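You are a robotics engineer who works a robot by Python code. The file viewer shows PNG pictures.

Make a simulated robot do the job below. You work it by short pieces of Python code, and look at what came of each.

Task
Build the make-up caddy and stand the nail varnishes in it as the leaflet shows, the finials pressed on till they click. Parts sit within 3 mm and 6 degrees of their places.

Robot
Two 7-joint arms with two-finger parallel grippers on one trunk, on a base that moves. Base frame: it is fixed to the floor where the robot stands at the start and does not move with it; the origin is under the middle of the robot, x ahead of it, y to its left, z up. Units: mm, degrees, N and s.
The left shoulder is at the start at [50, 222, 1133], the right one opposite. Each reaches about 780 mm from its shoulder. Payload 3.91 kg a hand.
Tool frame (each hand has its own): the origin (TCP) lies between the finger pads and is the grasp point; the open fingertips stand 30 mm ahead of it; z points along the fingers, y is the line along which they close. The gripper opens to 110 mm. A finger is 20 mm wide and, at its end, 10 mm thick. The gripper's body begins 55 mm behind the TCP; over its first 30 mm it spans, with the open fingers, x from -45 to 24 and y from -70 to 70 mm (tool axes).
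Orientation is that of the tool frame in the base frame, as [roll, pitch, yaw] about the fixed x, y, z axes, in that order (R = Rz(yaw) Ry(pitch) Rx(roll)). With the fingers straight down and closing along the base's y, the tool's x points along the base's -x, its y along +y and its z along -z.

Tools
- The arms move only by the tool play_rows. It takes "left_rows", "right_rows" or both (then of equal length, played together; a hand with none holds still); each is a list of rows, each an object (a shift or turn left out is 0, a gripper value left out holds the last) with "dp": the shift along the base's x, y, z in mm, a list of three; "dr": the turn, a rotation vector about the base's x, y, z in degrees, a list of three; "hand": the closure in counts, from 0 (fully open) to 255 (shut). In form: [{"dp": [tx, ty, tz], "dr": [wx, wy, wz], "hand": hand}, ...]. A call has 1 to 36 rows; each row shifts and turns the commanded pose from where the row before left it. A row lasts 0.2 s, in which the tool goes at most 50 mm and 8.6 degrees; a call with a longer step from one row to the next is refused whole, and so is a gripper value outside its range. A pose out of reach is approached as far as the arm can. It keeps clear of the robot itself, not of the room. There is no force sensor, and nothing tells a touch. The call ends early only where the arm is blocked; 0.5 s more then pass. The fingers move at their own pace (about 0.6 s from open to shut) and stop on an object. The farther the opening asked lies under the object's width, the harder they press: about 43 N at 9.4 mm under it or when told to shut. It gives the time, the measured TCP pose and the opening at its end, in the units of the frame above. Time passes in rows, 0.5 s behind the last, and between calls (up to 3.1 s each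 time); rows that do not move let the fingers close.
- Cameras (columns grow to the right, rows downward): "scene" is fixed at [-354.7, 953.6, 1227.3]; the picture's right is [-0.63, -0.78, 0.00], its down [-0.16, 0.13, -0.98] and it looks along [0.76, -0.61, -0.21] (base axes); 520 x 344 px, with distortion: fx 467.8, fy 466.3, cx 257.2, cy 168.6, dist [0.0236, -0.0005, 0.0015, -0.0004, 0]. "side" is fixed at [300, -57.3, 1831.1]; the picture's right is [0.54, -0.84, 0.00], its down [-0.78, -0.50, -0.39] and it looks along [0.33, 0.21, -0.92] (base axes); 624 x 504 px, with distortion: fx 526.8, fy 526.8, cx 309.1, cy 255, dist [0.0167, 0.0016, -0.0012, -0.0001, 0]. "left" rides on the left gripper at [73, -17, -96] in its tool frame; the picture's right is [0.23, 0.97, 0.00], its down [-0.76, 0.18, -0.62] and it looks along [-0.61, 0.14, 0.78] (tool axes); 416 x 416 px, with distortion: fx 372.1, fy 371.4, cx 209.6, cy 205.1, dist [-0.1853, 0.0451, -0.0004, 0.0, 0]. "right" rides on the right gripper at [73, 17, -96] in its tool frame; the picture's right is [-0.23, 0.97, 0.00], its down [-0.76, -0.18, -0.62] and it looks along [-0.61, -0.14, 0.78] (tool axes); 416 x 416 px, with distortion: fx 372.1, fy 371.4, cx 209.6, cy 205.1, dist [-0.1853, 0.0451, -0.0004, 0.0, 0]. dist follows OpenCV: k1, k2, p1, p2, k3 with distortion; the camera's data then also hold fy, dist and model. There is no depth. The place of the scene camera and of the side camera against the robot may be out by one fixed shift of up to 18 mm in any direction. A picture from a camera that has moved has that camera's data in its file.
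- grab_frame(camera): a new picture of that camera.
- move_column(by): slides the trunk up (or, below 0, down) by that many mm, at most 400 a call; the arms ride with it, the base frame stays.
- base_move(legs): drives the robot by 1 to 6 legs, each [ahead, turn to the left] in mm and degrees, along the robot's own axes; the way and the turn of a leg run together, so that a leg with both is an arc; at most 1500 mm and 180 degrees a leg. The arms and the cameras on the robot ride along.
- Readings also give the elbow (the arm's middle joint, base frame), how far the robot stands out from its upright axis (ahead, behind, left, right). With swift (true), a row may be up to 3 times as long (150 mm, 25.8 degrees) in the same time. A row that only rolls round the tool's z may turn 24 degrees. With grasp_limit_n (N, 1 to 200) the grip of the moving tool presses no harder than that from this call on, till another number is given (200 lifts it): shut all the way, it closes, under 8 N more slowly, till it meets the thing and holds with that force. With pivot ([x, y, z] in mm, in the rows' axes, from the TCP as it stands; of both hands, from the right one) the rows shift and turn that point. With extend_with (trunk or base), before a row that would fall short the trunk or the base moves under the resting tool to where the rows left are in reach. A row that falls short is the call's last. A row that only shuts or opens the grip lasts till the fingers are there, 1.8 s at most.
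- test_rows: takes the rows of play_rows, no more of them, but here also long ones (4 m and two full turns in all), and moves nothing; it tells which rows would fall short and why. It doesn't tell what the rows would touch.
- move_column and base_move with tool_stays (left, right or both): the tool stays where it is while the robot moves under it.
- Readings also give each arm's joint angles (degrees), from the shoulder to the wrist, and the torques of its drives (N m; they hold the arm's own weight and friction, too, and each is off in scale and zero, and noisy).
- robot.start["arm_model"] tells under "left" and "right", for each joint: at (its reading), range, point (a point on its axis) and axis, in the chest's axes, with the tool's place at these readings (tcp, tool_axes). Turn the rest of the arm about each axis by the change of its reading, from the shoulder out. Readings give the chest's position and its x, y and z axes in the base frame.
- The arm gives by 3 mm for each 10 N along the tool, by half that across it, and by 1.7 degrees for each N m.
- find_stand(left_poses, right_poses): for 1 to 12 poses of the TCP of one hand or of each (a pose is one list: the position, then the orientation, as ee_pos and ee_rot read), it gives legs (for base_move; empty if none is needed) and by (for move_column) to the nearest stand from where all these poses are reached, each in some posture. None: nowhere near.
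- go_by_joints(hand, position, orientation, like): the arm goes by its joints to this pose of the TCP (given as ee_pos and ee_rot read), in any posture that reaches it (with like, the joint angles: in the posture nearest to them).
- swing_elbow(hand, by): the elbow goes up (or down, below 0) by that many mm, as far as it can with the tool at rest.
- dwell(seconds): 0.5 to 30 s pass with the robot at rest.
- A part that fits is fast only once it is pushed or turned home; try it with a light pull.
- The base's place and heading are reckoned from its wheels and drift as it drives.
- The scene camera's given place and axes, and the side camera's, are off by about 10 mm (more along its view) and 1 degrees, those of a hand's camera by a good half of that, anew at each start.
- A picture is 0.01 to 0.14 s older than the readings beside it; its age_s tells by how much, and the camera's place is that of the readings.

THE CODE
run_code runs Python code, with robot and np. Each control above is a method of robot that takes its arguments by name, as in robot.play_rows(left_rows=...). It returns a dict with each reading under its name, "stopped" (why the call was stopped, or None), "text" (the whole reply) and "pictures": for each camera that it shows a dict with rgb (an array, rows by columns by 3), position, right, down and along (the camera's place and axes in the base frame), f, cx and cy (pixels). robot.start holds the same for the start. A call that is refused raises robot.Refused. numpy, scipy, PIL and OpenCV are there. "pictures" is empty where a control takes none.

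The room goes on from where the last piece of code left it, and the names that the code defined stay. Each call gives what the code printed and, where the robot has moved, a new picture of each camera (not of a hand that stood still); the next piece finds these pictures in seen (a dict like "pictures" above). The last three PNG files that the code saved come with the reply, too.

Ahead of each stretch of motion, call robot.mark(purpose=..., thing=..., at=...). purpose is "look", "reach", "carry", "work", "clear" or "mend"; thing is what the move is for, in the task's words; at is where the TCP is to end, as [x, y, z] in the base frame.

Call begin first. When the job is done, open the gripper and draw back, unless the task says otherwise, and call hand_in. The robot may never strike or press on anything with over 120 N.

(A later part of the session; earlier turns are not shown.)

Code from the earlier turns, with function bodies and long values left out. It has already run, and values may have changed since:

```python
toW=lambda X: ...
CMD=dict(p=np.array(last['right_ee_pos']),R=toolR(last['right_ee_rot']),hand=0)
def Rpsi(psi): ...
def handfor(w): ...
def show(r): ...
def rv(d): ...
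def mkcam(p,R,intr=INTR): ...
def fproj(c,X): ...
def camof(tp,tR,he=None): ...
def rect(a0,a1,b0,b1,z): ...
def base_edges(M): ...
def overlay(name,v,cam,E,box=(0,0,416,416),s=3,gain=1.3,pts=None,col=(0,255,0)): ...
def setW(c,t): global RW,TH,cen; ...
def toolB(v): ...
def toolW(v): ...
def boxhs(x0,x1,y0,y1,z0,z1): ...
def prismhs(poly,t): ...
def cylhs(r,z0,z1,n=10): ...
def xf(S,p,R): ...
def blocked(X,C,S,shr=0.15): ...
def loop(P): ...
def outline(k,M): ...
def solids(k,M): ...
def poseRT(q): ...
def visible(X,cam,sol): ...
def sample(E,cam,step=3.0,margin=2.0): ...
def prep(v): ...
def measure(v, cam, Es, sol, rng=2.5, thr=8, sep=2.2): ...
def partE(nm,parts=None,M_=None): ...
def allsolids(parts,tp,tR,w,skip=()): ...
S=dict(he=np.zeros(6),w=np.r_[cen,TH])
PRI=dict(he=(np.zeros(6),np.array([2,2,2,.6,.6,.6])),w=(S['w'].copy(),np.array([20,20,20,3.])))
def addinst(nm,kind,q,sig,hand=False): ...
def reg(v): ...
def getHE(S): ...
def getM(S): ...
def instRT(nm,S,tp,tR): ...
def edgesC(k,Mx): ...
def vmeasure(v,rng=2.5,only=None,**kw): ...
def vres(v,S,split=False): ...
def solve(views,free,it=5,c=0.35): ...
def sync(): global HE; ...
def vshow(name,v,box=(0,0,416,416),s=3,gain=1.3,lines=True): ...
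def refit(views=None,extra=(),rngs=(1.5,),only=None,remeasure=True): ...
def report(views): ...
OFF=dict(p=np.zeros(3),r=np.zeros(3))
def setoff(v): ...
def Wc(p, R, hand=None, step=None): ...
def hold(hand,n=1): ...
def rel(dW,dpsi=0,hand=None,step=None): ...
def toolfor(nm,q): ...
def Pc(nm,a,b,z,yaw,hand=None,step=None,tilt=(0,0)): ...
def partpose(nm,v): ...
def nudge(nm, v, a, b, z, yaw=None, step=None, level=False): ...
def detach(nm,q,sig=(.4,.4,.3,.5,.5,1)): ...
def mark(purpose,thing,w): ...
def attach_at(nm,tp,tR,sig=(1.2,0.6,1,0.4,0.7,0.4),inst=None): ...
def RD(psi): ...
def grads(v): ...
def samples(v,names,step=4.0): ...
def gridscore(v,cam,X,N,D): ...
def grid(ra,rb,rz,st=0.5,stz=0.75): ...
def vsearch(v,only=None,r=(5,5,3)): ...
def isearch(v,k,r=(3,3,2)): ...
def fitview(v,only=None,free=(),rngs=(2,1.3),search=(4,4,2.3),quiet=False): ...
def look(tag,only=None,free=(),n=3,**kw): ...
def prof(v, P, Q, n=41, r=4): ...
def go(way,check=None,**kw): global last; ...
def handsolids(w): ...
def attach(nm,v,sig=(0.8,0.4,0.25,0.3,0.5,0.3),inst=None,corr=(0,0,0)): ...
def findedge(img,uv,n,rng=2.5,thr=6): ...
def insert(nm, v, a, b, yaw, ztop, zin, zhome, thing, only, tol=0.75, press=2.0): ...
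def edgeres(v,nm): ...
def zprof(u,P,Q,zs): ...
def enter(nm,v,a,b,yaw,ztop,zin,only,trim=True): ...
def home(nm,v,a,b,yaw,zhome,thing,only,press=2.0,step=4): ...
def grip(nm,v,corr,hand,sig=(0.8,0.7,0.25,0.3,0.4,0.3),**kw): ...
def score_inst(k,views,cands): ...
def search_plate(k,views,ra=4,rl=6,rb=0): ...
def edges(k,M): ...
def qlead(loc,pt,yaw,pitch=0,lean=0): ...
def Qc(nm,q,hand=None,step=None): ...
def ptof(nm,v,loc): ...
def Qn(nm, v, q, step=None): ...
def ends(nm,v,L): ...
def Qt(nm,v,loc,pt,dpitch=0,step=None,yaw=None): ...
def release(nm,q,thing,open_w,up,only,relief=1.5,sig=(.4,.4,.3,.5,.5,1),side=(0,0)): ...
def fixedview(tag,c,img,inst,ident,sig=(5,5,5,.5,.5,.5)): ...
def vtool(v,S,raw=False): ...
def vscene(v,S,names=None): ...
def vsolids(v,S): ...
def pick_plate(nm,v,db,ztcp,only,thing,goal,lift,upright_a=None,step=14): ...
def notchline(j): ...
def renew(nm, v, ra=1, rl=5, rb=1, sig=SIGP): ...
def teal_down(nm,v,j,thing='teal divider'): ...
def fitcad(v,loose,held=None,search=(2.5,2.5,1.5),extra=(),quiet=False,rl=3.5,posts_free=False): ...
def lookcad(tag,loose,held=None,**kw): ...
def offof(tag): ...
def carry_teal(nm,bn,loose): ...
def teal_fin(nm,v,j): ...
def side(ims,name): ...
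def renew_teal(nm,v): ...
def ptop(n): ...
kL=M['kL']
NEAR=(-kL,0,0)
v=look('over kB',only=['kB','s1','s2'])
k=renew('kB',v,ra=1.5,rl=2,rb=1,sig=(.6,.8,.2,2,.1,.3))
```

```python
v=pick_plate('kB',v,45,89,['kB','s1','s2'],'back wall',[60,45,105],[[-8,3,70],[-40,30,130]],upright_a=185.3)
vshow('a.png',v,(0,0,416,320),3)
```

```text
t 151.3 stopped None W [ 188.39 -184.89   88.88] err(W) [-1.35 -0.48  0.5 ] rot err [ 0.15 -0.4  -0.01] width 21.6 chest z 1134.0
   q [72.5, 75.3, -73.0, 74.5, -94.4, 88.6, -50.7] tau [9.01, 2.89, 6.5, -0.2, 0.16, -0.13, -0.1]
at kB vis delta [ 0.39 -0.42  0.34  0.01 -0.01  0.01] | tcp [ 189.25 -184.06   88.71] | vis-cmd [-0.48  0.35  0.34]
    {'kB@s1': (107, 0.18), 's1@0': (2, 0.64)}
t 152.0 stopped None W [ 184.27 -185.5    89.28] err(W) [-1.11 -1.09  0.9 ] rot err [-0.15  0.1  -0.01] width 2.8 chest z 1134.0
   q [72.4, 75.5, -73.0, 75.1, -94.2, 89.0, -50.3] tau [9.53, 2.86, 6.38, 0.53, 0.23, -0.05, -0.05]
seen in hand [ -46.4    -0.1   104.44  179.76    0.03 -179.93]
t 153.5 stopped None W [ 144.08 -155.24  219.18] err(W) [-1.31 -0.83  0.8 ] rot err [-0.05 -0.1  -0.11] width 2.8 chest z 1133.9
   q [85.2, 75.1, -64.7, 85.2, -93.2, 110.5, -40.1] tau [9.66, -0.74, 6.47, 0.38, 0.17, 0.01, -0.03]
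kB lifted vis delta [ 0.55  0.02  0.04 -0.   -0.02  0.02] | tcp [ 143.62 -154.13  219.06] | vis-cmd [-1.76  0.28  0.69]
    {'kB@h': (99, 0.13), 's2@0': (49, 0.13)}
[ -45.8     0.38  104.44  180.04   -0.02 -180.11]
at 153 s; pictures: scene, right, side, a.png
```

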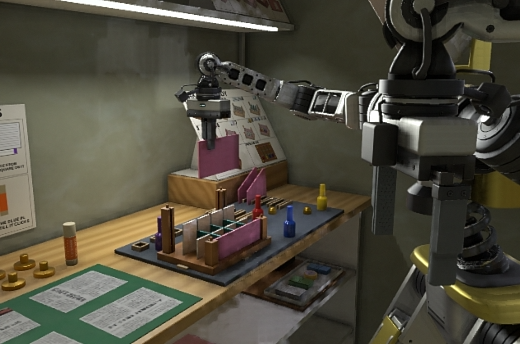

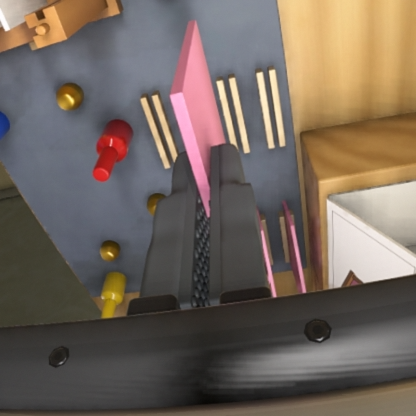

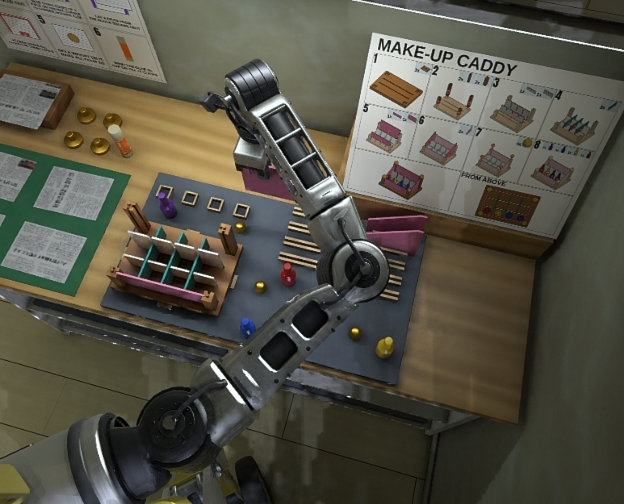

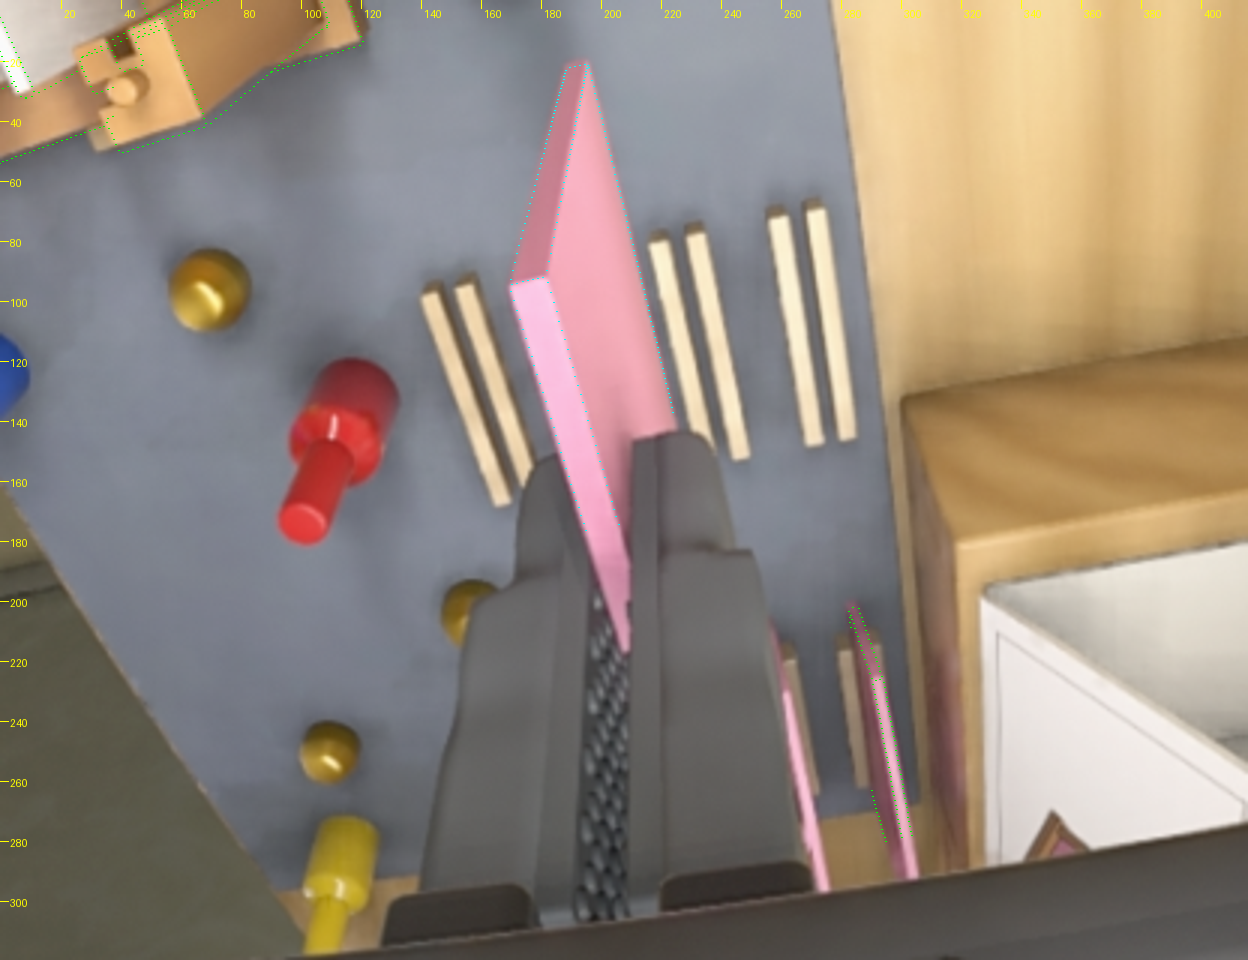

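```python
fitview(v,['base','p4','wB','s2','kB'],free=['kB@h'],search=(3,3,2)); print(S['kB@h'])
offof('wB hover'); OFF['p']=np.array([-1.0,0,0])
go([Pc('kB',100,-75,119,-90,step=45),Qc('kB',qlead(NEAR,(64,78,117),-90,-1.5),step=35),Qc('kB',qlead(NEAR,(60.3,88,113),-90,-2),step=11)])
v=lookcad('kB hover',['p2'],'kB'); ends('kB',v,kL); print(ptop('p2'),ptop('p4'))
vshow('a.png',v,(0,0,416,320),3)
```

```text
kB lifted vis delta [ 0.79 -1.68 -0.09 -0.01 -0.03  0.  ] | tcp [ 143.86 -155.83  218.93] | vis-cmd [-1.52 -1.42  0.55]
    {'base@0': (18, 0.2), 'p4@s': (36, 0.34), 'wB@s15': (7, 0.05), 'kB@h': (99, 0.13), 's2@0': (48, 0.15)}
[ -45.8     0.39  104.44  180.04   -0.02 -180.12]
t 155.5 stopped None W [ 60.5   47.71 218.08] err(W) [-0.57 -0.38 -0.8 ] rot err [ 0.17 -0.18  0.38] width 2.8 chest z 1133.5
   q [97.9, 48.4, -82.7, 87.1, -85.7, 105.5, -9.8] tau [13.06, -1.03, 6.63, -0.65, 0.16, -0.07, -0.07]
kB hover vis delta [-0.3  -0.19 -0.4  -0.02 -0.02  0.06] | tcp [ 61.2   47.1  219.06] | vis-cmd [ 0.13 -0.99  0.18]
    {'base@0': (120, 0.24), 'p1@s6': (47, 0.18), 'p2@s1': (11, 0.06), 'p3@s': (56, 0.14), 'kF@s': (137, 0.1), 'wF@s14': (86, 0.16), 'wB@s15': (93, 0.16), 'kB@h': (88, 0.22), 't1@s3': (57, 0.19), 't2@s2': (72, 0.16), 't3@s1': (75, 0.17)}
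    {'p2': [59.76, 94.92, -9.94, 0.09, 0.33, -0.18]}
kB hover near [ 61.59  86.82 113.05] far [ 62.04 -91.9  119.78] lean,pitch,yaw [  0.09  -2.16 -89.86]
[ 60.39  94.75 100.8 ] [ 60.42 -96.08 100.81]
at 155 s; pictures: scene, right, side, a.png
```

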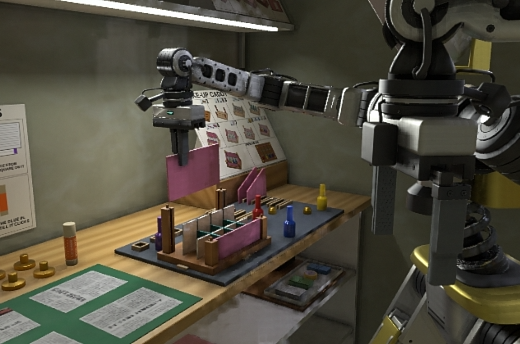

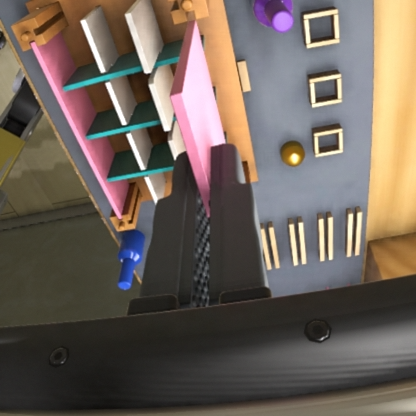

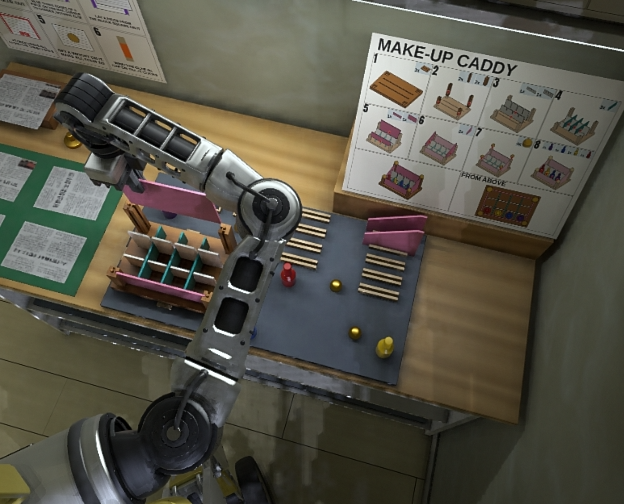

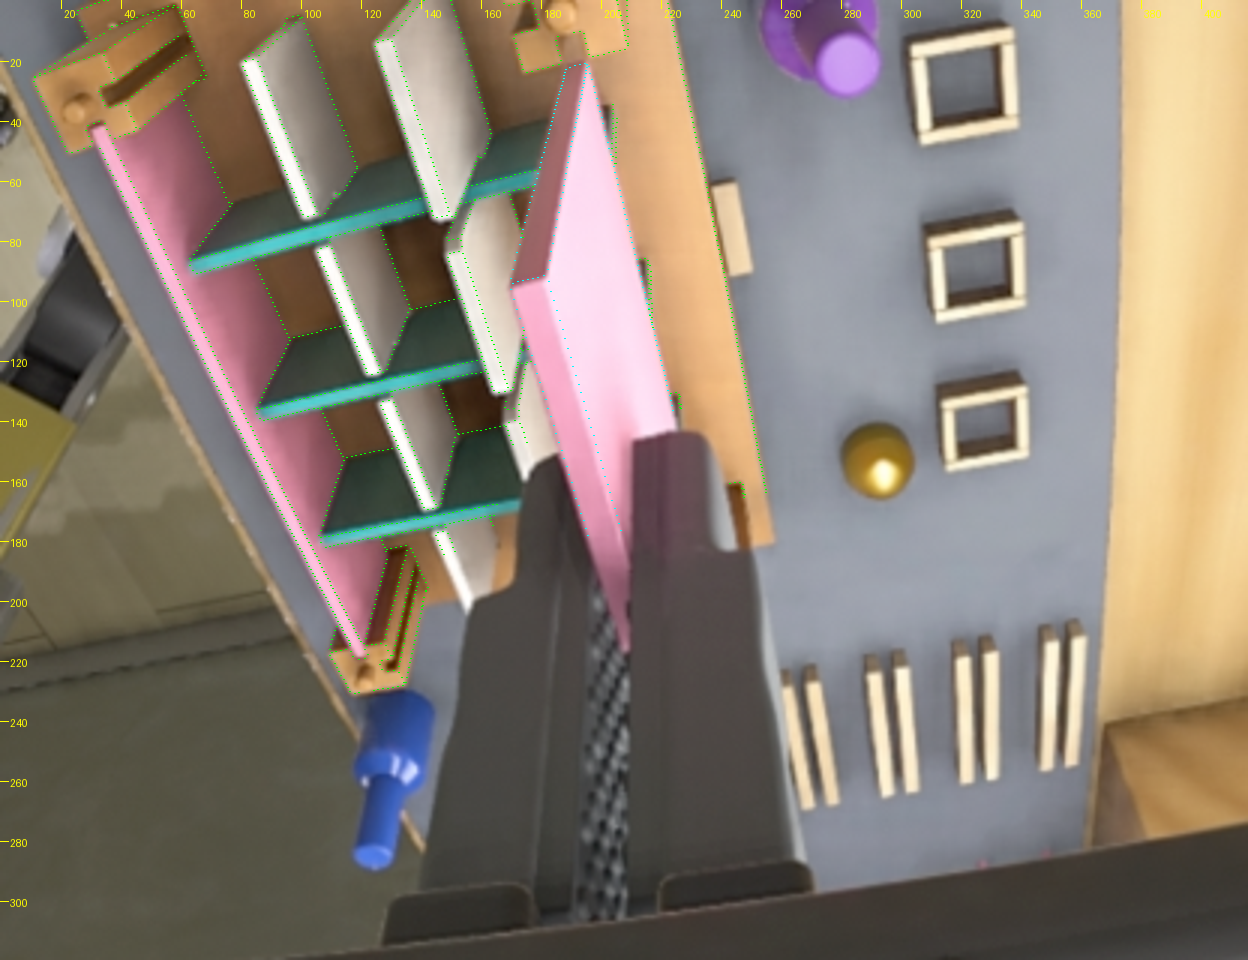

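```python
go([Qn('kB',v,qlead(NEAR,(60.45,88.0,103.6),-90.0,-2,0),step=5)])
v=lookcad('kB low',['p2'],'kB'); ends('kB',v,kL); print(ptop('p2'))
side([vshow(None,v,(160,0,220,60),10),vshow(None,v,(160,0,220,60),10,lines=False)],'a.png')
```

```text
t 156.3 stopped None W [ 59.65  48.63 207.58] err(W) [-0.34 -0.35 -1.74] rot err [ 0.11 -0.08  0.01] width 2.8 chest z 1133.5
   q [96.8, 48.7, -83.0, 88.1, -86.2, 104.3, -8.7] tau [12.67, -1.27, 6.47, -0.19, 0.09, -0.04, -0.05]
kB low vis delta [ 0.2   0.35 -0.08  0.02 -0.03  0.08] | tcp [ 59.36  48.53 208.71] | vis-cmd [-0.64 -0.45 -0.61]
    {'base@0': (118, 0.24), 'p1@s6': (49, 0.18), 'p2@s2': (12, 0.11), 'p3@s': (45, 0.18), 'kF@s': (143, 0.14), 'wF@s14': (86, 0.16), 'wB@s15': (97, 0.2), 'kB@h': (88, 0.23), 't1@s3': (56, 0.21), 't2@s2': (74, 0.12), 't3@s1': (77, 0.15)}
    {'p2': [59.77, 94.92, -9.94, 0.03, 0.37, -0.11]}
kB low near [ 60.22  88.3  102.66] far [ 59.   -90.41 109.42] lean,pitch,yaw [  0.13  -2.16 -90.39]
[ 60.48  94.87 100.8 ]
at 156 s; pictures: scene, right, side, a.png
```

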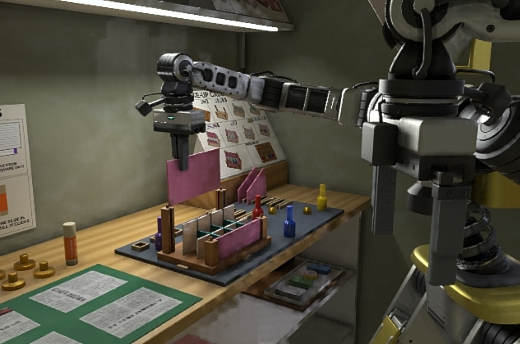

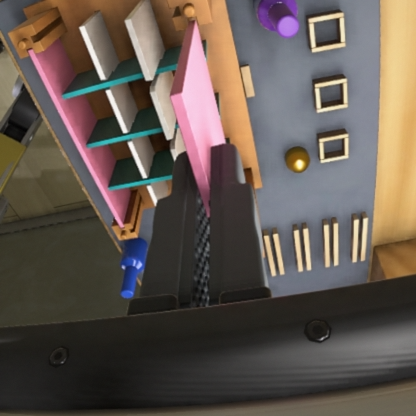

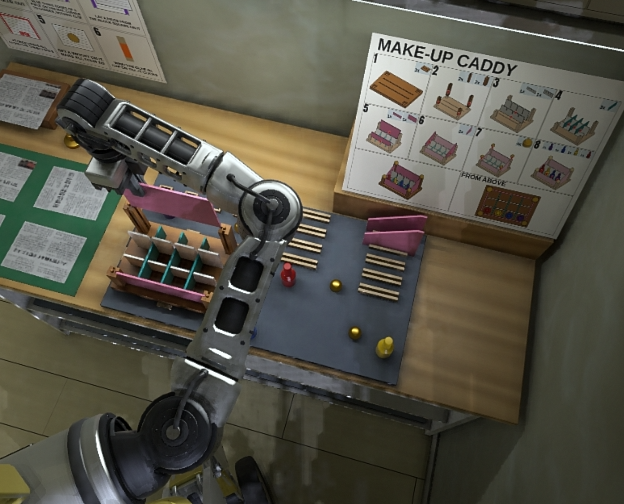

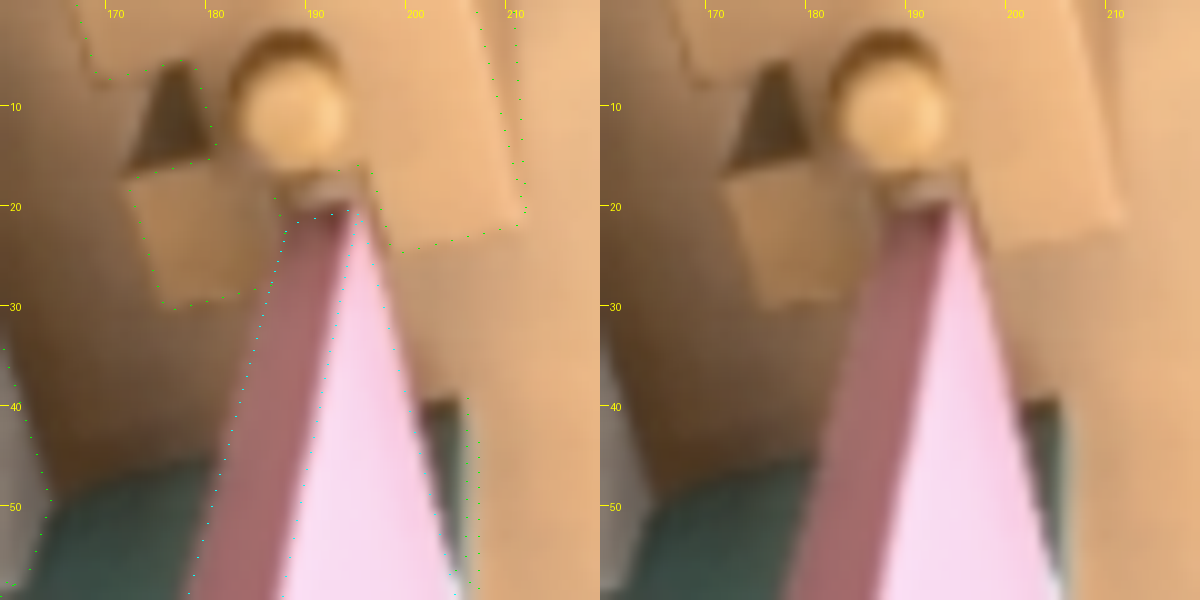

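```python
go([Qn('kB',v,qlead(NEAR,(60.35,88.3,97.6),-90.15,-2.0,0.1),step=2.6)])
v=lookcad('kB corner',['p2'],'kB'); ends('kB',v,kL); print(ptop('p2'))
side([vshow(None,v,(160,0,220,60),10),vshow(None,v,(160,0,220,60),10,lines=False)],'a.png')
```

```text
t 157.2 stopped None W [ 59.94  48.21 203.38] err(W) [-0.41 -0.45 -0.76] rot err [-0.05 -0.1   0.17] width 2.8 chest z 1133.5
   q [96.3, 48.8, -83.1, 88.2, -86.5, 103.7, -9.3] tau [12.67, -1.15, 6.41, -0.84, 0.04, -0.1, -0.11]
kB corner vis delta [-0.07  0.13  0.74 -0.01 -0.    0.07] | tcp [ 59.68  48.76 204.11] | vis-cmd [-0.67  0.09 -0.03]
    {'base@0': (119, 0.23), 'p1@s6': (52, 0.17), 'p2@s3': (16, 0.12), 'p3@s': (50, 0.13), 'kF@s': (147, 0.14), 'wF@s14': (92, 0.16), 'wB@s15': (102, 0.19), 'kB@h': (83, 0.23), 't1@s3': (52, 0.2), 't2@s2': (76, 0.16), 't3@s1': (79, 0.17)}
    {'p2': [59.77, 94.92, -9.94, 0.02, 0.35, -0.1]}
kB corner near [60.02 88.57 98.13] far [ 60.65 -90.16 104.67] lean,pitch,yaw [  0.09  -2.09 -89.8 ]
[ 60.44  94.88 100.8 ]
at 157 s; pictures: scene, right, side, a.png
```

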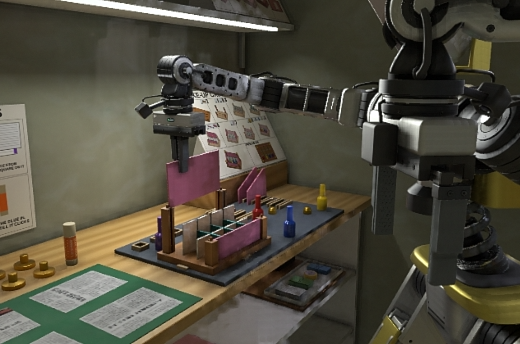

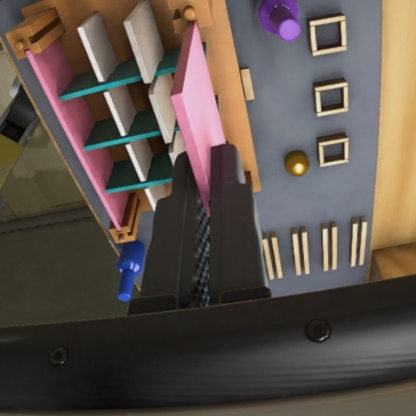

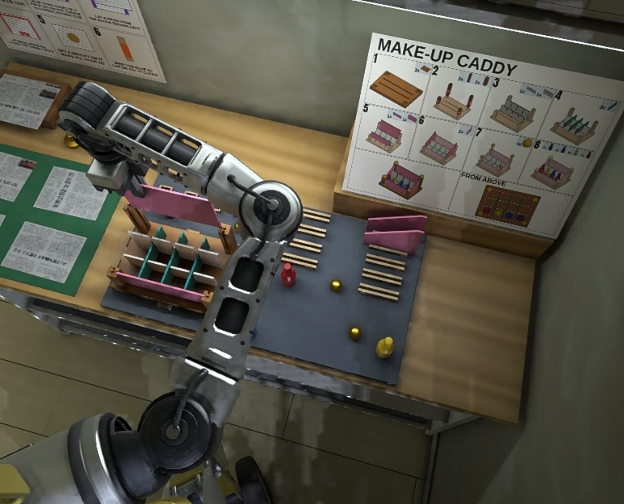

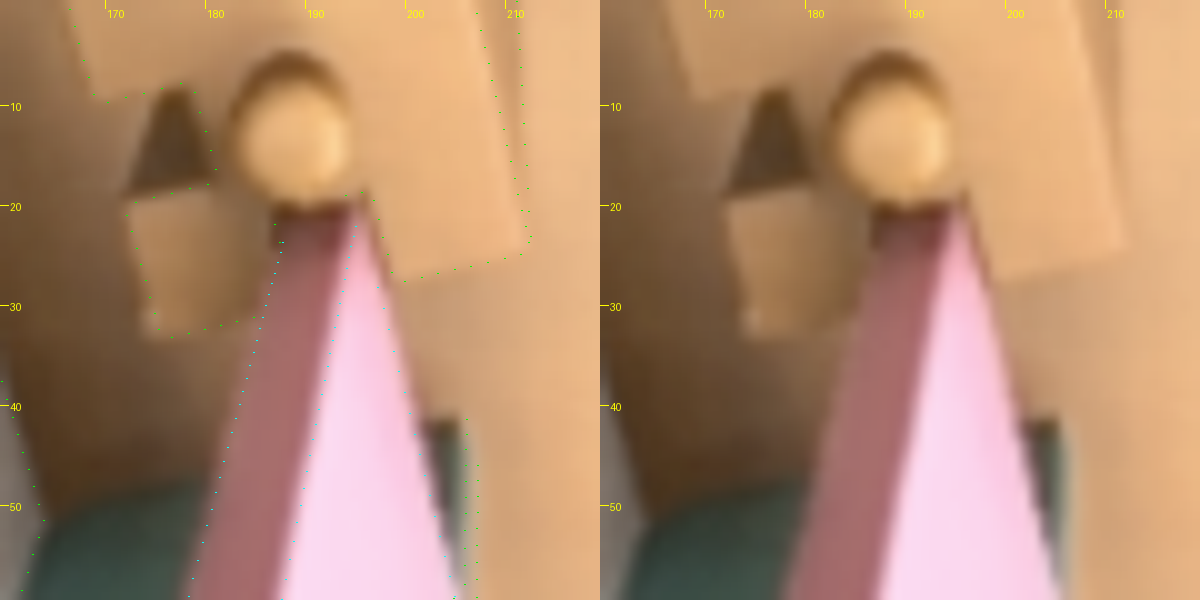

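```python
q=partpose('kB',v)
go([Qn('kB',v,qlead(NEAR,(60.05,88.5,96.3),q[5],-0.1,q[3]),step=2)],wmax=0.7)
v=lookcad('kB level',['p2'],'kB'); ends('kB',v,kL); print(ptop('p2'), S['kB@h'])
vshow('a.png',v,(0,0,416,320),3)
```

```text
t 158.1 stopped None W [ 59.47  43.73 200.58] err(W) [-0.92 -1.2  -0.28] rot err [0.25 0.08 0.27] width 2.8 chest z 1133.5
   q [95.5, 51.0, -82.4, 90.2, -86.2, 101.7, -9.5] tau [12.63, -1.26, 6.74, -0.13, 0.23, -0.09, -0.1]
kB level vis delta [-0.94 -0.99 -0.97 -0.03 -0.01  0.04] | tcp [ 59.68  44.54 200.99] | vis-cmd [-0.7  -0.39  0.13]
    {'base@0': (122, 0.28), 'p1@s6': (49, 0.16), 'p2@s4': (15, 0.2), 'p3@s': (41, 0.21), 'kF@s': (149, 0.09), 'wF@s14': (88, 0.15), 'wB@s15': (102, 0.21), 'kB@h': (83, 0.18), 't1@s3': (43, 0.22), 't2@s2': (74, 0.11), 't3@s1': (77, 0.15)}
    {'p2': [59.79, 94.92, -9.94, 0.01, 0.36, -0.09]}
kB level near [59.62 88.42 96.61] far [ 60.13 -90.43  96.31] lean,pitch,yaw [ -0.14   0.1  -89.84]
[ 60.49  94.9  100.8 ] [ -45.72    0.43  104.46  180.01   -0.01 -180.12]
at 158 s; pictures: scene, right, side, a.png
```

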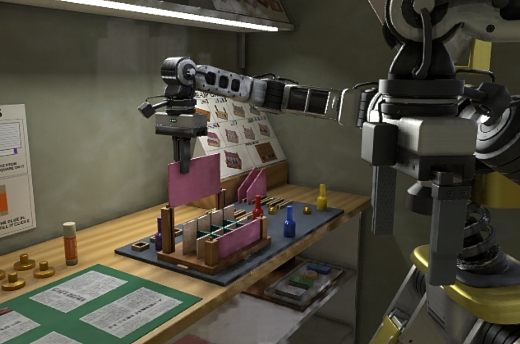

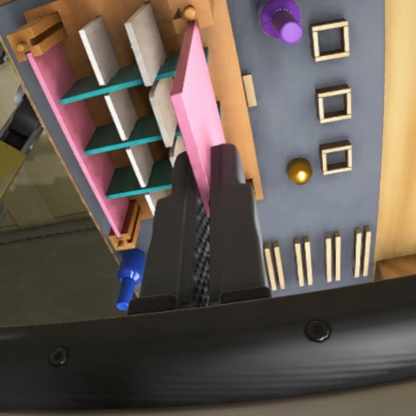

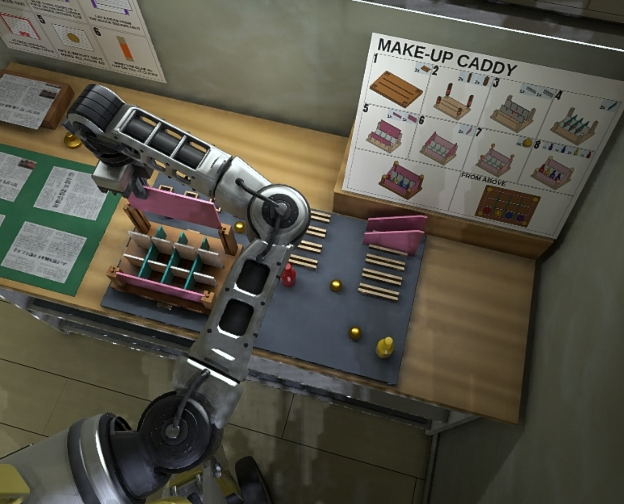

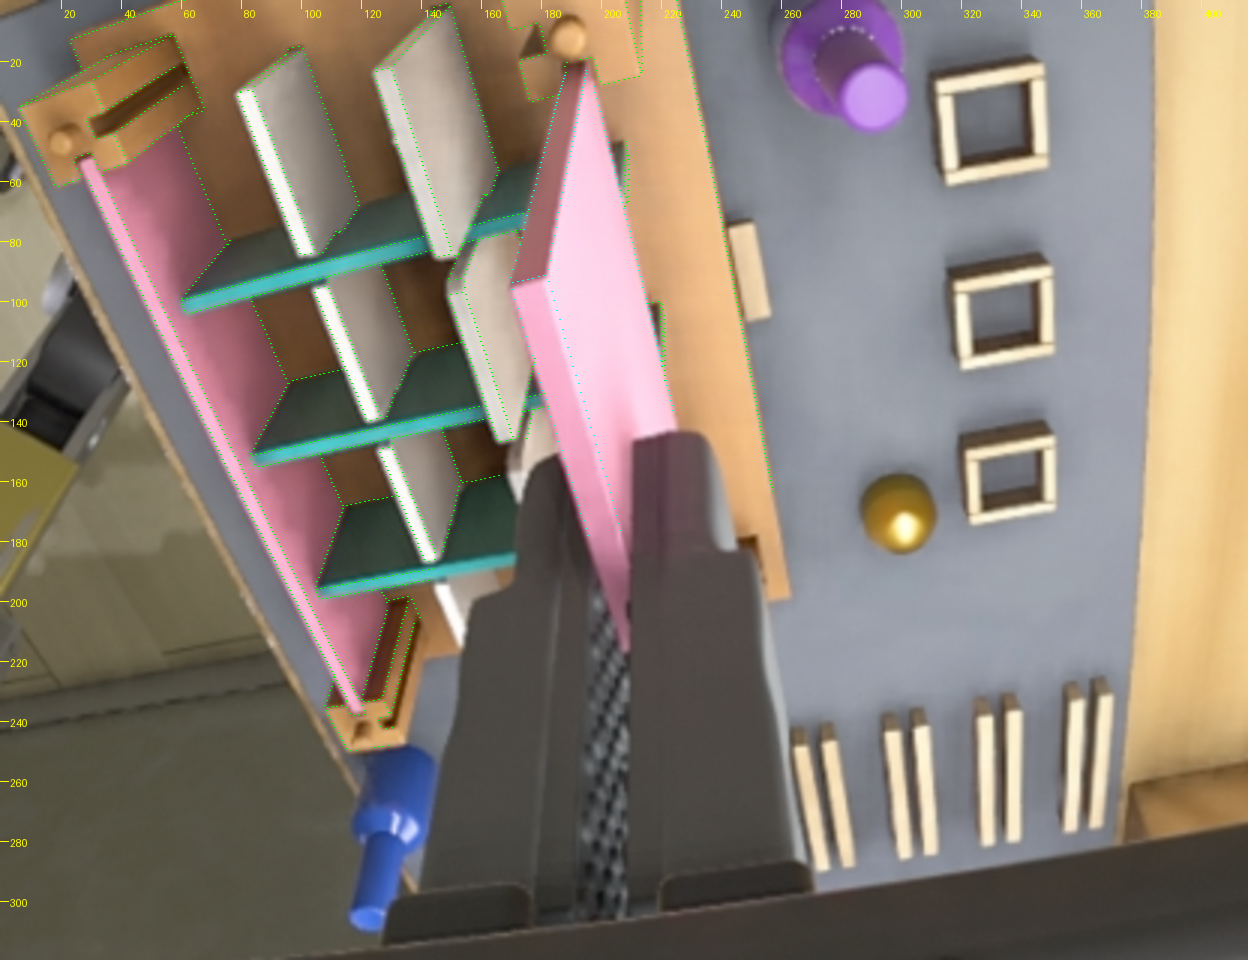

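```python
setoff(v); mark('work','back wall',toolfor('kB',[60.2,-0.2,0,0,0,-90])[0])
q=partpose('kB',v)
go([Qn('kB',v,[60.3,-0.6,84,0,0,-89.92],step=6.5),Qn('kB',v,[60.5,-0.3,46.5,0,0,-89.92],step=9.5)])
v=lookcad('kB mid',['p2'],'kB'); q=ends('kB',v,kL); print(ptop('p2'), S['kB@h'])
vshow('a.png',v,(0,0,416,320),3)
```

```text
t 159.8 stopped None W [ 59.85  44.55 150.88] err(W) [-0.96 -1.27  0.06] rot err [0.35 0.12 0.36] width 2.8 chest z 1133.5
   q [90.1, 52.0, -84.1, 92.0, -89.6, 95.8, -9.3] tau [12.45, -1.47, 6.57, -0.27, 0.11, -0.04, -0.18]
kB mid vis delta [ 0.15 -0.13  0.72 -0.05 -0.08  0.1 ] | tcp [ 59.6   44.68 150.52] | vis-cmd [-1.21 -1.14 -0.3 ]
    {'base@0': (140, 0.26), 'p1@s6': (39, 0.28), 'p2@s5': (60, 0.14), 'p3@s': (48, 0.2), 'kF@s': (153, 0.09), 'wF@s14': (112, 0.21), 'wB@s15': (116, 0.19), 'kB@h': (65, 0.11), 't1@s3': (42, 0.27), 't2@s2': (84, 0.13), 't3@s1': (93, 0.16)}
    {'p2': [59.87, 94.9, -9.94, -0.0, 0.26, -0.19]}
kB mid near [59.49 88.18 46.07] far [ 60.   -90.67  45.96] lean,pitch,yaw [ -0.12   0.04 -89.84]
[ 60.36  94.91 100.8 ] [ -46.07    0.45  104.44  180.06    0.04 -180.13]
at 160 s; pictures: scene, right, side, a.png
```

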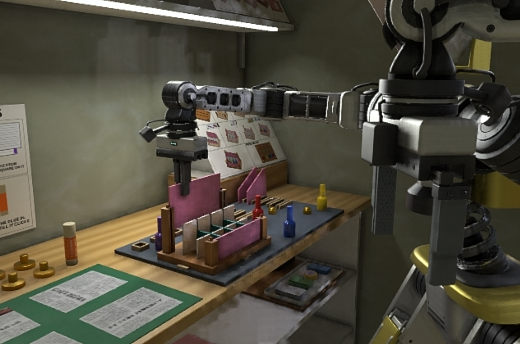

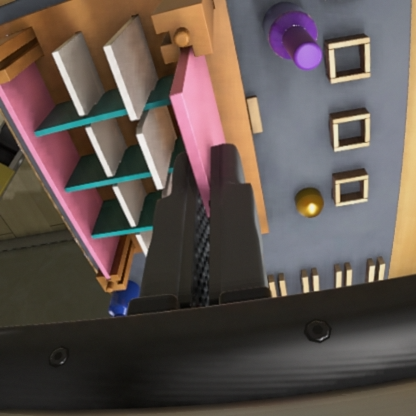

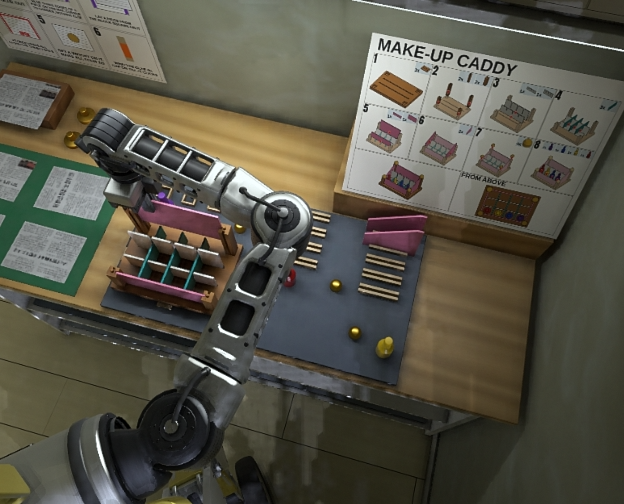

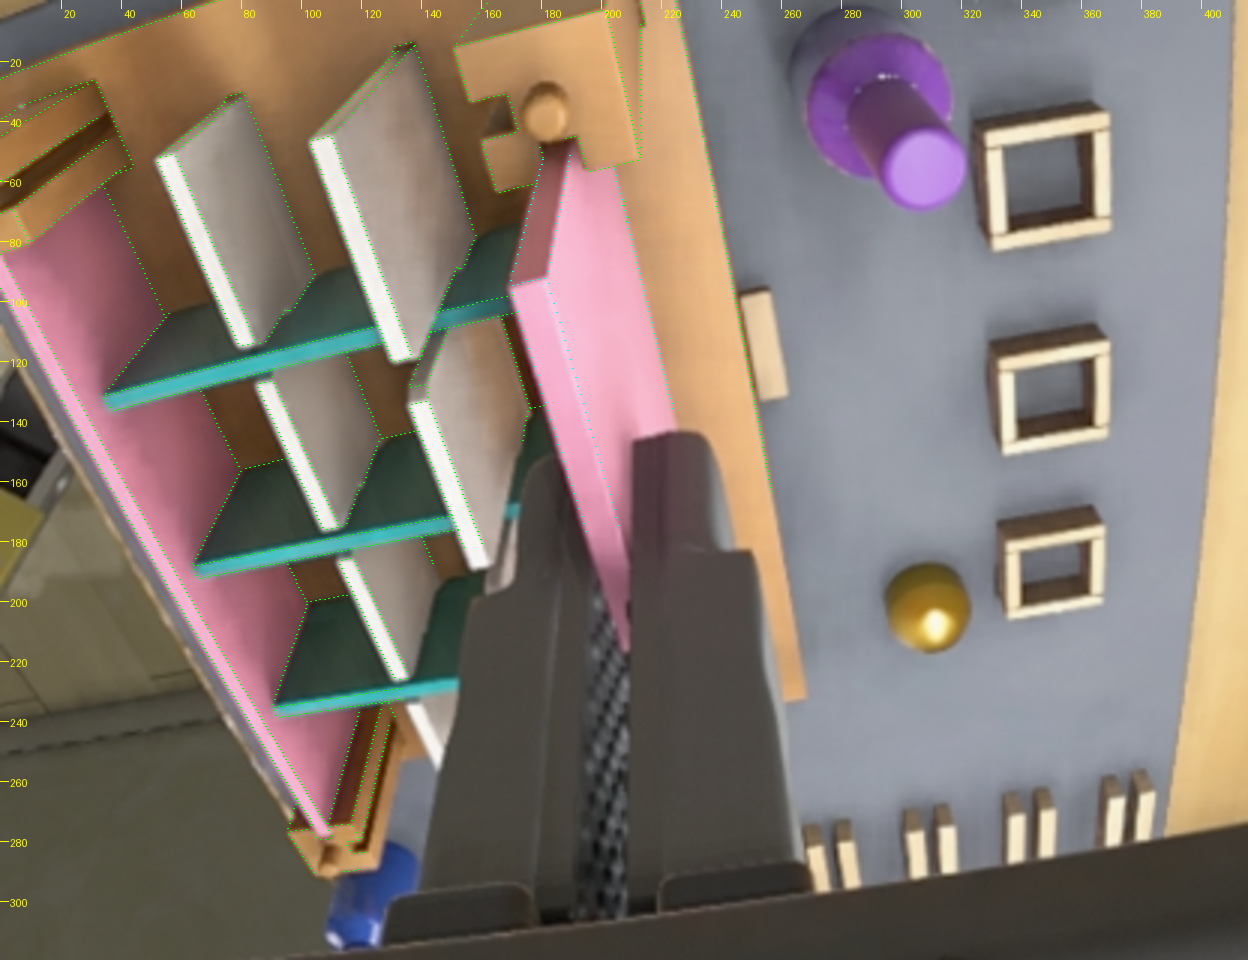

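```python
q=partpose('kB',v)
go([Qn('kB',v,[60.5,-0.5,45,q[3],q[4],q[5]]),Qn('kB',v,[60.5,-0.5,38.5,q[3],q[4],q[5]],step=2.3)])
v=lookcad('kB past',['p2'],'kB'); q=ends('kB',v,kL)
if q[2]<40.1 and abs(q[4])<0.7:
    go([Qn('kB',v,[60.3,-0.3,4,q[3],0,q[5]],step=7),Qn('kB',v,[60.3,-0.3,-1.6,q[3],0,q[5]],step=3)])
    v=lookcad('kB home',['p2'],'kB'); q=ends('kB',v,kL)
vshow('a.png',v,(0,0,416,320),3)
```

```text
t 160.8 stopped None W [ 60.62  45.87 143.08] err(W) [-0.95 -0.69 -0.23] rot err [0.35 0.22 0.36] width 2.8 chest z 1133.5
   q [89.3, 51.7, -84.3, 91.7, -90.1, 95.0, -9.4] tau [12.1, -0.88, 6.29, -0.29, 0.06, -0.19, -0.11]
kB past vis delta [-0.27 -0.06 -0.44 -0.03 -0.06  0.09] | tcp [ 60.3   46.56 143.08] | vis-cmd [-1.27 -0.   -0.22]
    {'base@0': (143, 0.25), 'p1@s6': (33, 0.28), 'p2@s6': (32, 0.21), 'p3@s': (51, 0.18), 'kF@s': (151, 0.13), 'wF@s14': (123, 0.19), 'wB@s15': (117, 0.17), 'kB@h': (63, 0.1), 't1@s3': (44, 0.22), 't2@s2': (82, 0.12), 't3@s1': (99, 0.18)}
    {'p2': [59.84, 94.9, -9.93, 0.08, 0.25, -0.42]}
kB past near [60.14 90.01 38.63] far [ 60.71 -88.84  38.53] lean,pitch,yaw [ -0.14   0.03 -89.82]
t 162.7 stopped None W [ 60.05  45.75 104.58] err(W) [-1.4   0.02  1.48] rot err [-0.02  0.03  0.36] width 2.8 chest z 1133.6
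   q [85.2, 51.9, -85.8, 91.9, -92.8, 90.6, -9.5] tau [11.62, -0.94, 6.2, 0.29, 0.06, -0.03, -0.05]
kB home vis delta [-1.32 -1.25  0.38 -0.12 -0.02  0.1 ] | tcp [ 59.94  45.41 104.11] | vis-cmd [-1.5  -0.32  1.01]
    {'base@0': (114, 0.17), 'p2@s7': (101, 0.16), 'p3@s': (31, 0.16), 'kF@s': (105, 0.16), 'wF@s14': (145, 0.27), 'wB@s15': (131, 0.21), 'kB@h': (26, 0.1), 't1@s3': (48, 0.34), 't2@s2': (87, 0.12), 't3@s1': (120, 0.28)}
    {'p2': [59.9, 94.94, -9.99, -0.06, 0.17, -0.36]}
kB home near [59.81 88.06 -0.5 ] far [ 60.24 -90.79   0.21] lean,pitch,yaw [ -0.14  -0.23 -89.86]
at 163 s; pictures: scene, right, side, a.png
```

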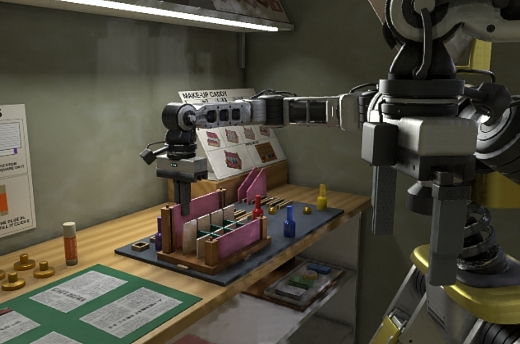

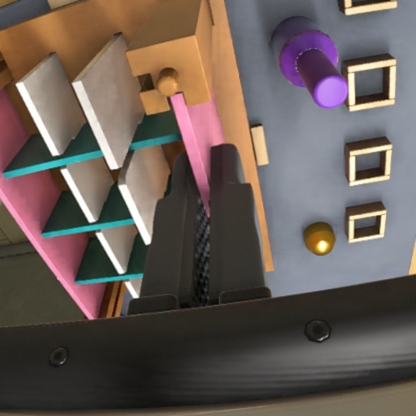

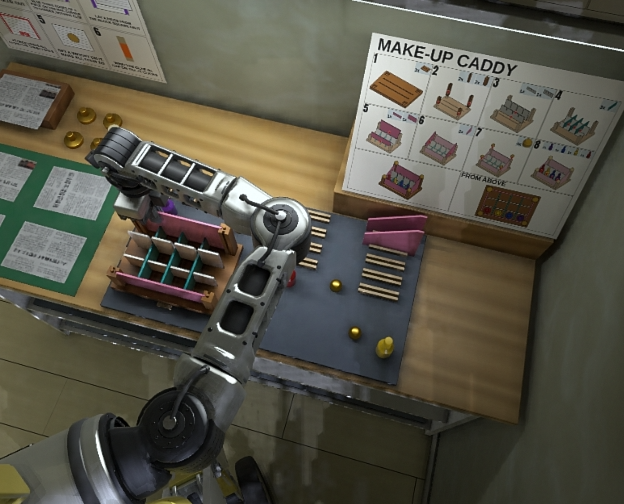

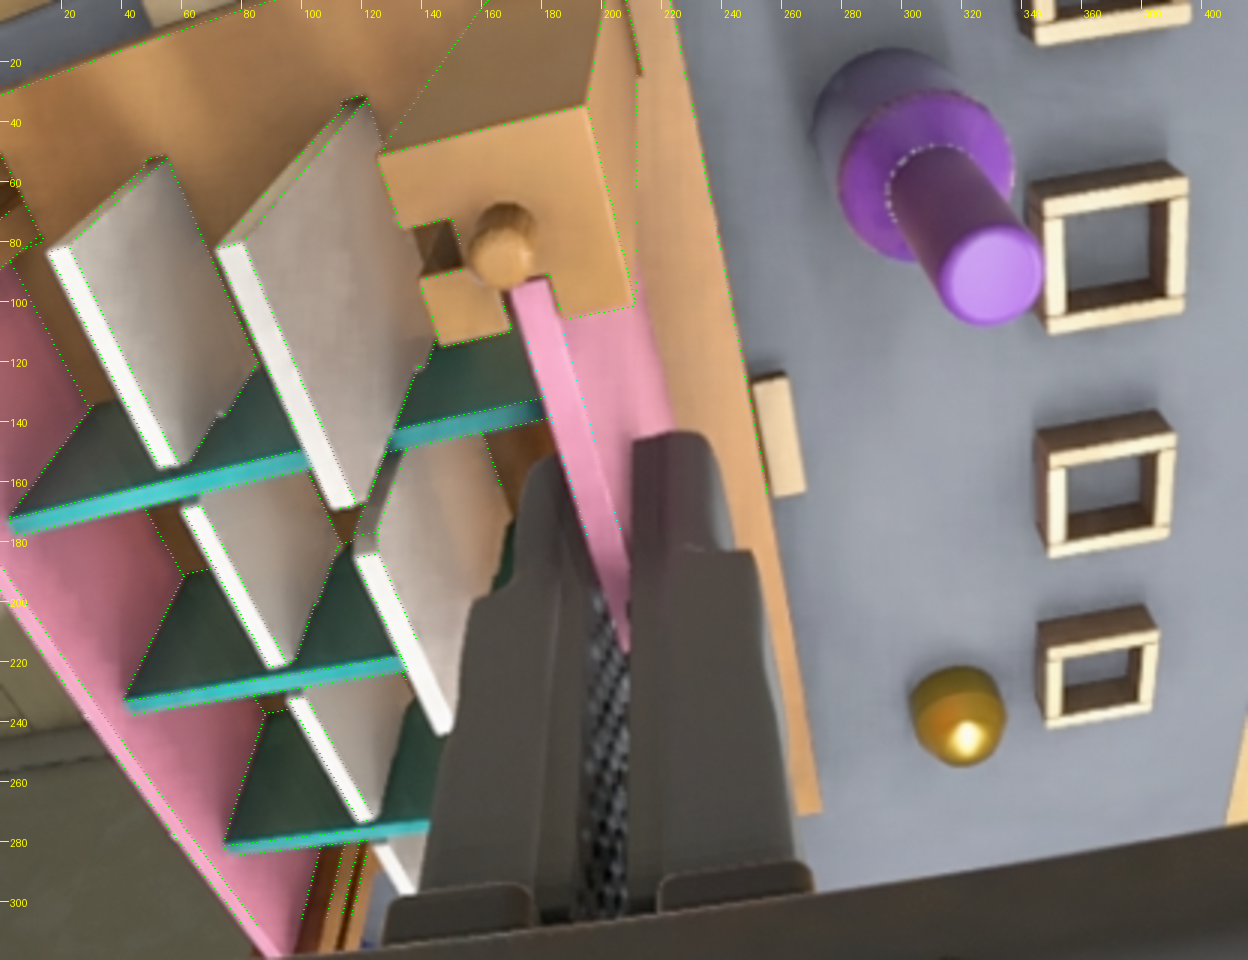

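```python
mark('clear','back wall',toW(CMD['p'])+[0,0,52])
go([rel([0,0.3,1]),rel([0,0.3,1],hand=handfor(16)),rel([0,0,52],step=26)])
k=detach('kB',[60.2,-0.6,0,0,0,-90],sig=(.6,.8,.6,.6,.3,.3))
v=lookcad('kB left',['p2'],'kB'); print(S[k],ptop('p2'))
vshow('a.png',v,(0,0,416,320),3)
print(robot.start['arm_model']['right'])
```

```text
t 164.1 stopped None W [ 60.88  46.94 155.48] err(W) [-0.57  1.21  0.38] rot err [-0.02 -0.17 -0.04] width 16.0 chest z 1133.5
   q [90.0, 51.6, -83.1, 91.8, -89.9, 96.9, -8.9] tau [12.95, -0.45, 6.96, 0.17, 0.18, 0.04, -0.05]
kB left vis delta [ 1.05 -0.81  0.76 -0.08 -0.04  0.09] | tcp [ 59.86  45.89 155.08] | vis-cmd [-1.59  0.16 -0.02]
    {'base@0': (131, 0.31), 'p1@s6': (38, 0.23), 'p2@s8': (58, 0.15), 'p3@s': (6, 0.23), 'kF@s': (153, 0.15), 'wF@s14': (98, 0.22), 'wB@s15': (125, 0.15), 'kB@s': (84, 0.09), 't1@s3': (50, 0.24), 't2@s2': (100, 0.12), 't3@s1': (107, 0.16)}
    {'p2': [59.93, 94.94, -9.99, -0.05, 0.14, -0.34]}
[ 59.54  -0.6    0.06  -0.34   0.01 -89.95] [ 60.21  95.02 100.76]
{'at': [102.77, 1.88, -63.75, 102.75, -70.3, 112.23, -72.22], 'range': [[-66.0, 170.0], [-23.0, 147.0], [-147.0, 147.0], [2.0, 144.0], [-164.0, 164.0], [-115.0, 115.0], [-172.0, 172.0]], 'point': [[50.0, -157.8, 0.0], [50.0, -222.2, 0.0], [137.0, -225.2, 19.7], [338.7, -214.1, 74.5], [331.4, -129.5, 115.6], [276.0, 43.1, 189.7], [276.0, 43.1, 134.7]], 'axis': [[0.0, -1.0, 0.0], [0.2211, 0.0, -0.9752], [0.9747, -0.0328, 0.221], [-0.2125, -0.442, 0.8715], [-0.2825, 0.8815, 0.3783], [-0.9523, -0.3052, -0.0001], [0.0001, 0.0, -1.0]], 'slides': [False, False, False, False, False, False, False], 'tcp': [276.1, 43.1, -0.3], 'tool_axes': [[-1.0, 0.0002, -0.0001], [0.0002, 1.0, 0.0], [0.0001, 0.0, -1.0]]}
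at 164 s; pictures: scene, right, side, a.png
```

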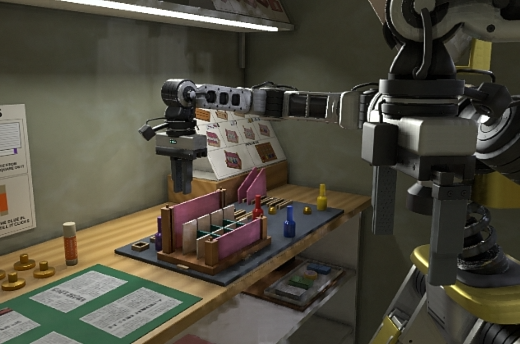

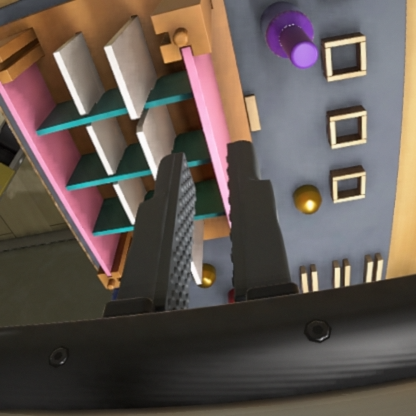

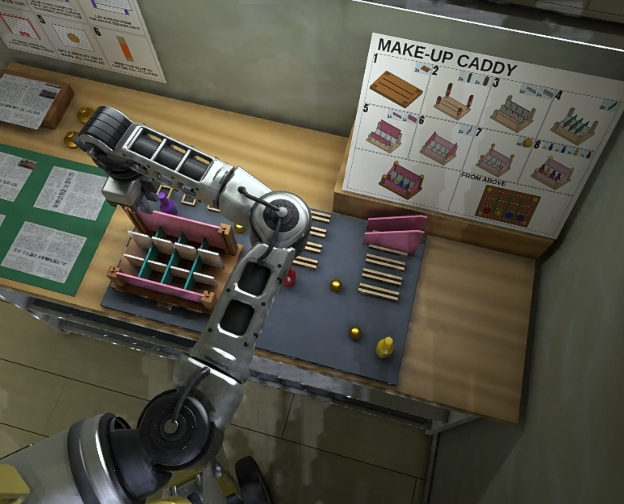

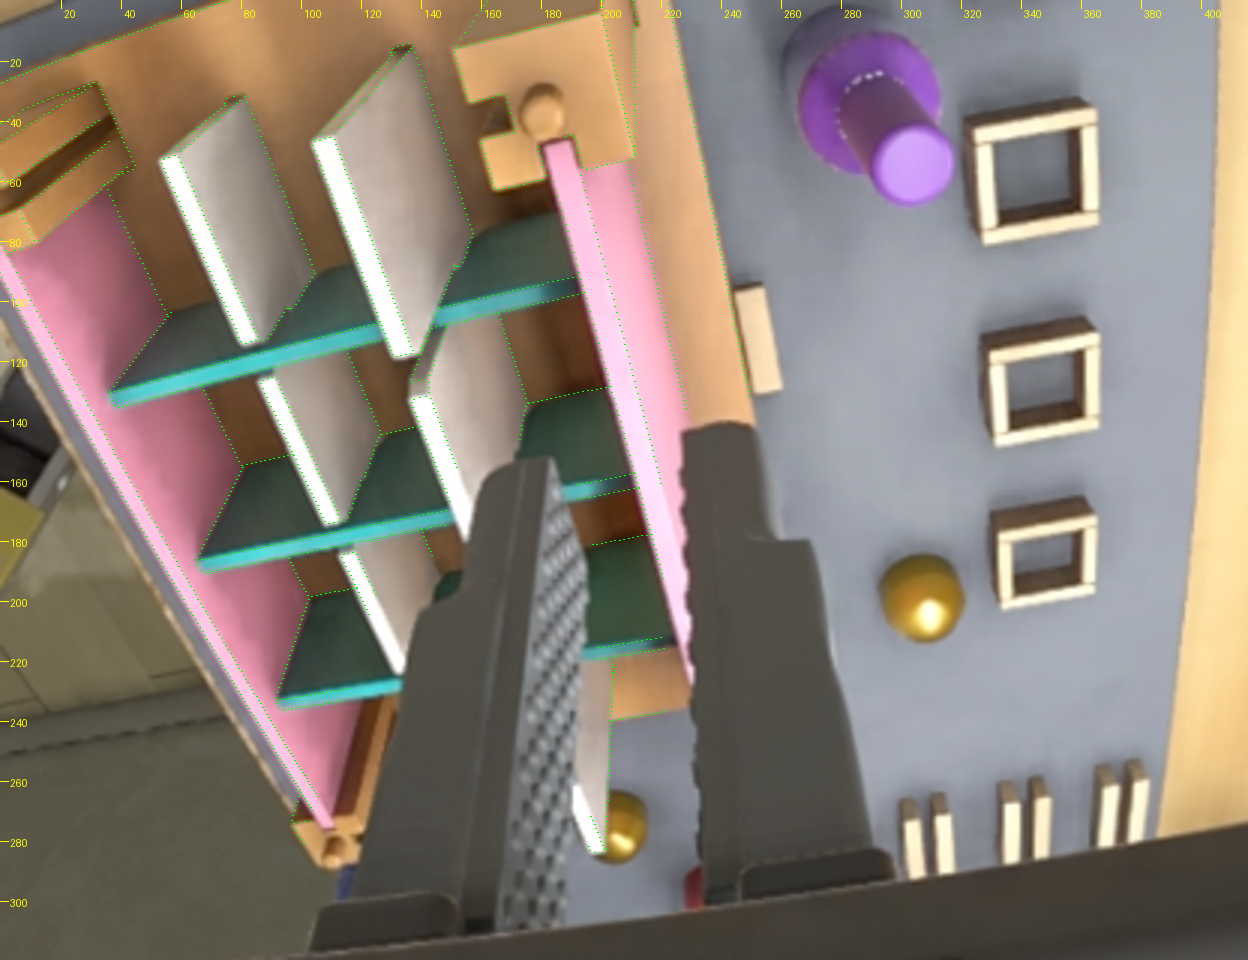

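```python
offof('over t3'); print(S['s1@0'],S['s2@0'])
mark('reach','side',[152.3,-400.2,70.5])
go([Wc([110,-130,152],-90,step=47),Wc([151,-365,116],-90,step=47),Wc([154.6,-398,103],-90,step=25),Wc([155,-400.2,97],-90,step=8)])
v=look('over s1',only=['s1','s2'])
vshow('a.png',v,(0,0,416,320),3)
```

```text
[ 152.08 -403.22  -15.79   -3.4    -0.    -89.96] [ 185.22 -404.95  -15.78   -3.7     0.    -89.99]
t 167.2 stopped None W [ 155.08 -398.24   99.48] err(W) [-0.88  0.66 -0.  ] rot err [ 0.22 -0.14  0.02] width 16.0 chest z 1128.0
   q [80.3, 99.5, -85.5, 71.2, -86.9, 85.6, -77.9] tau [3.94, 1.88, 5.92, -0.24, 0.11, -0.09, -0.07]
over s1 vis delta [-0.15 -0.56 -0.54 -0.01 -0.05 -0.09] | tcp [ 155.32 -398.95   99.95] | vis-cmd [-0.64 -0.05  0.47]
    {'s1@0': (118, 0.31), 's2@0': (180, 0.18)}
at 167 s; pictures: scene, right, side, a.png
```

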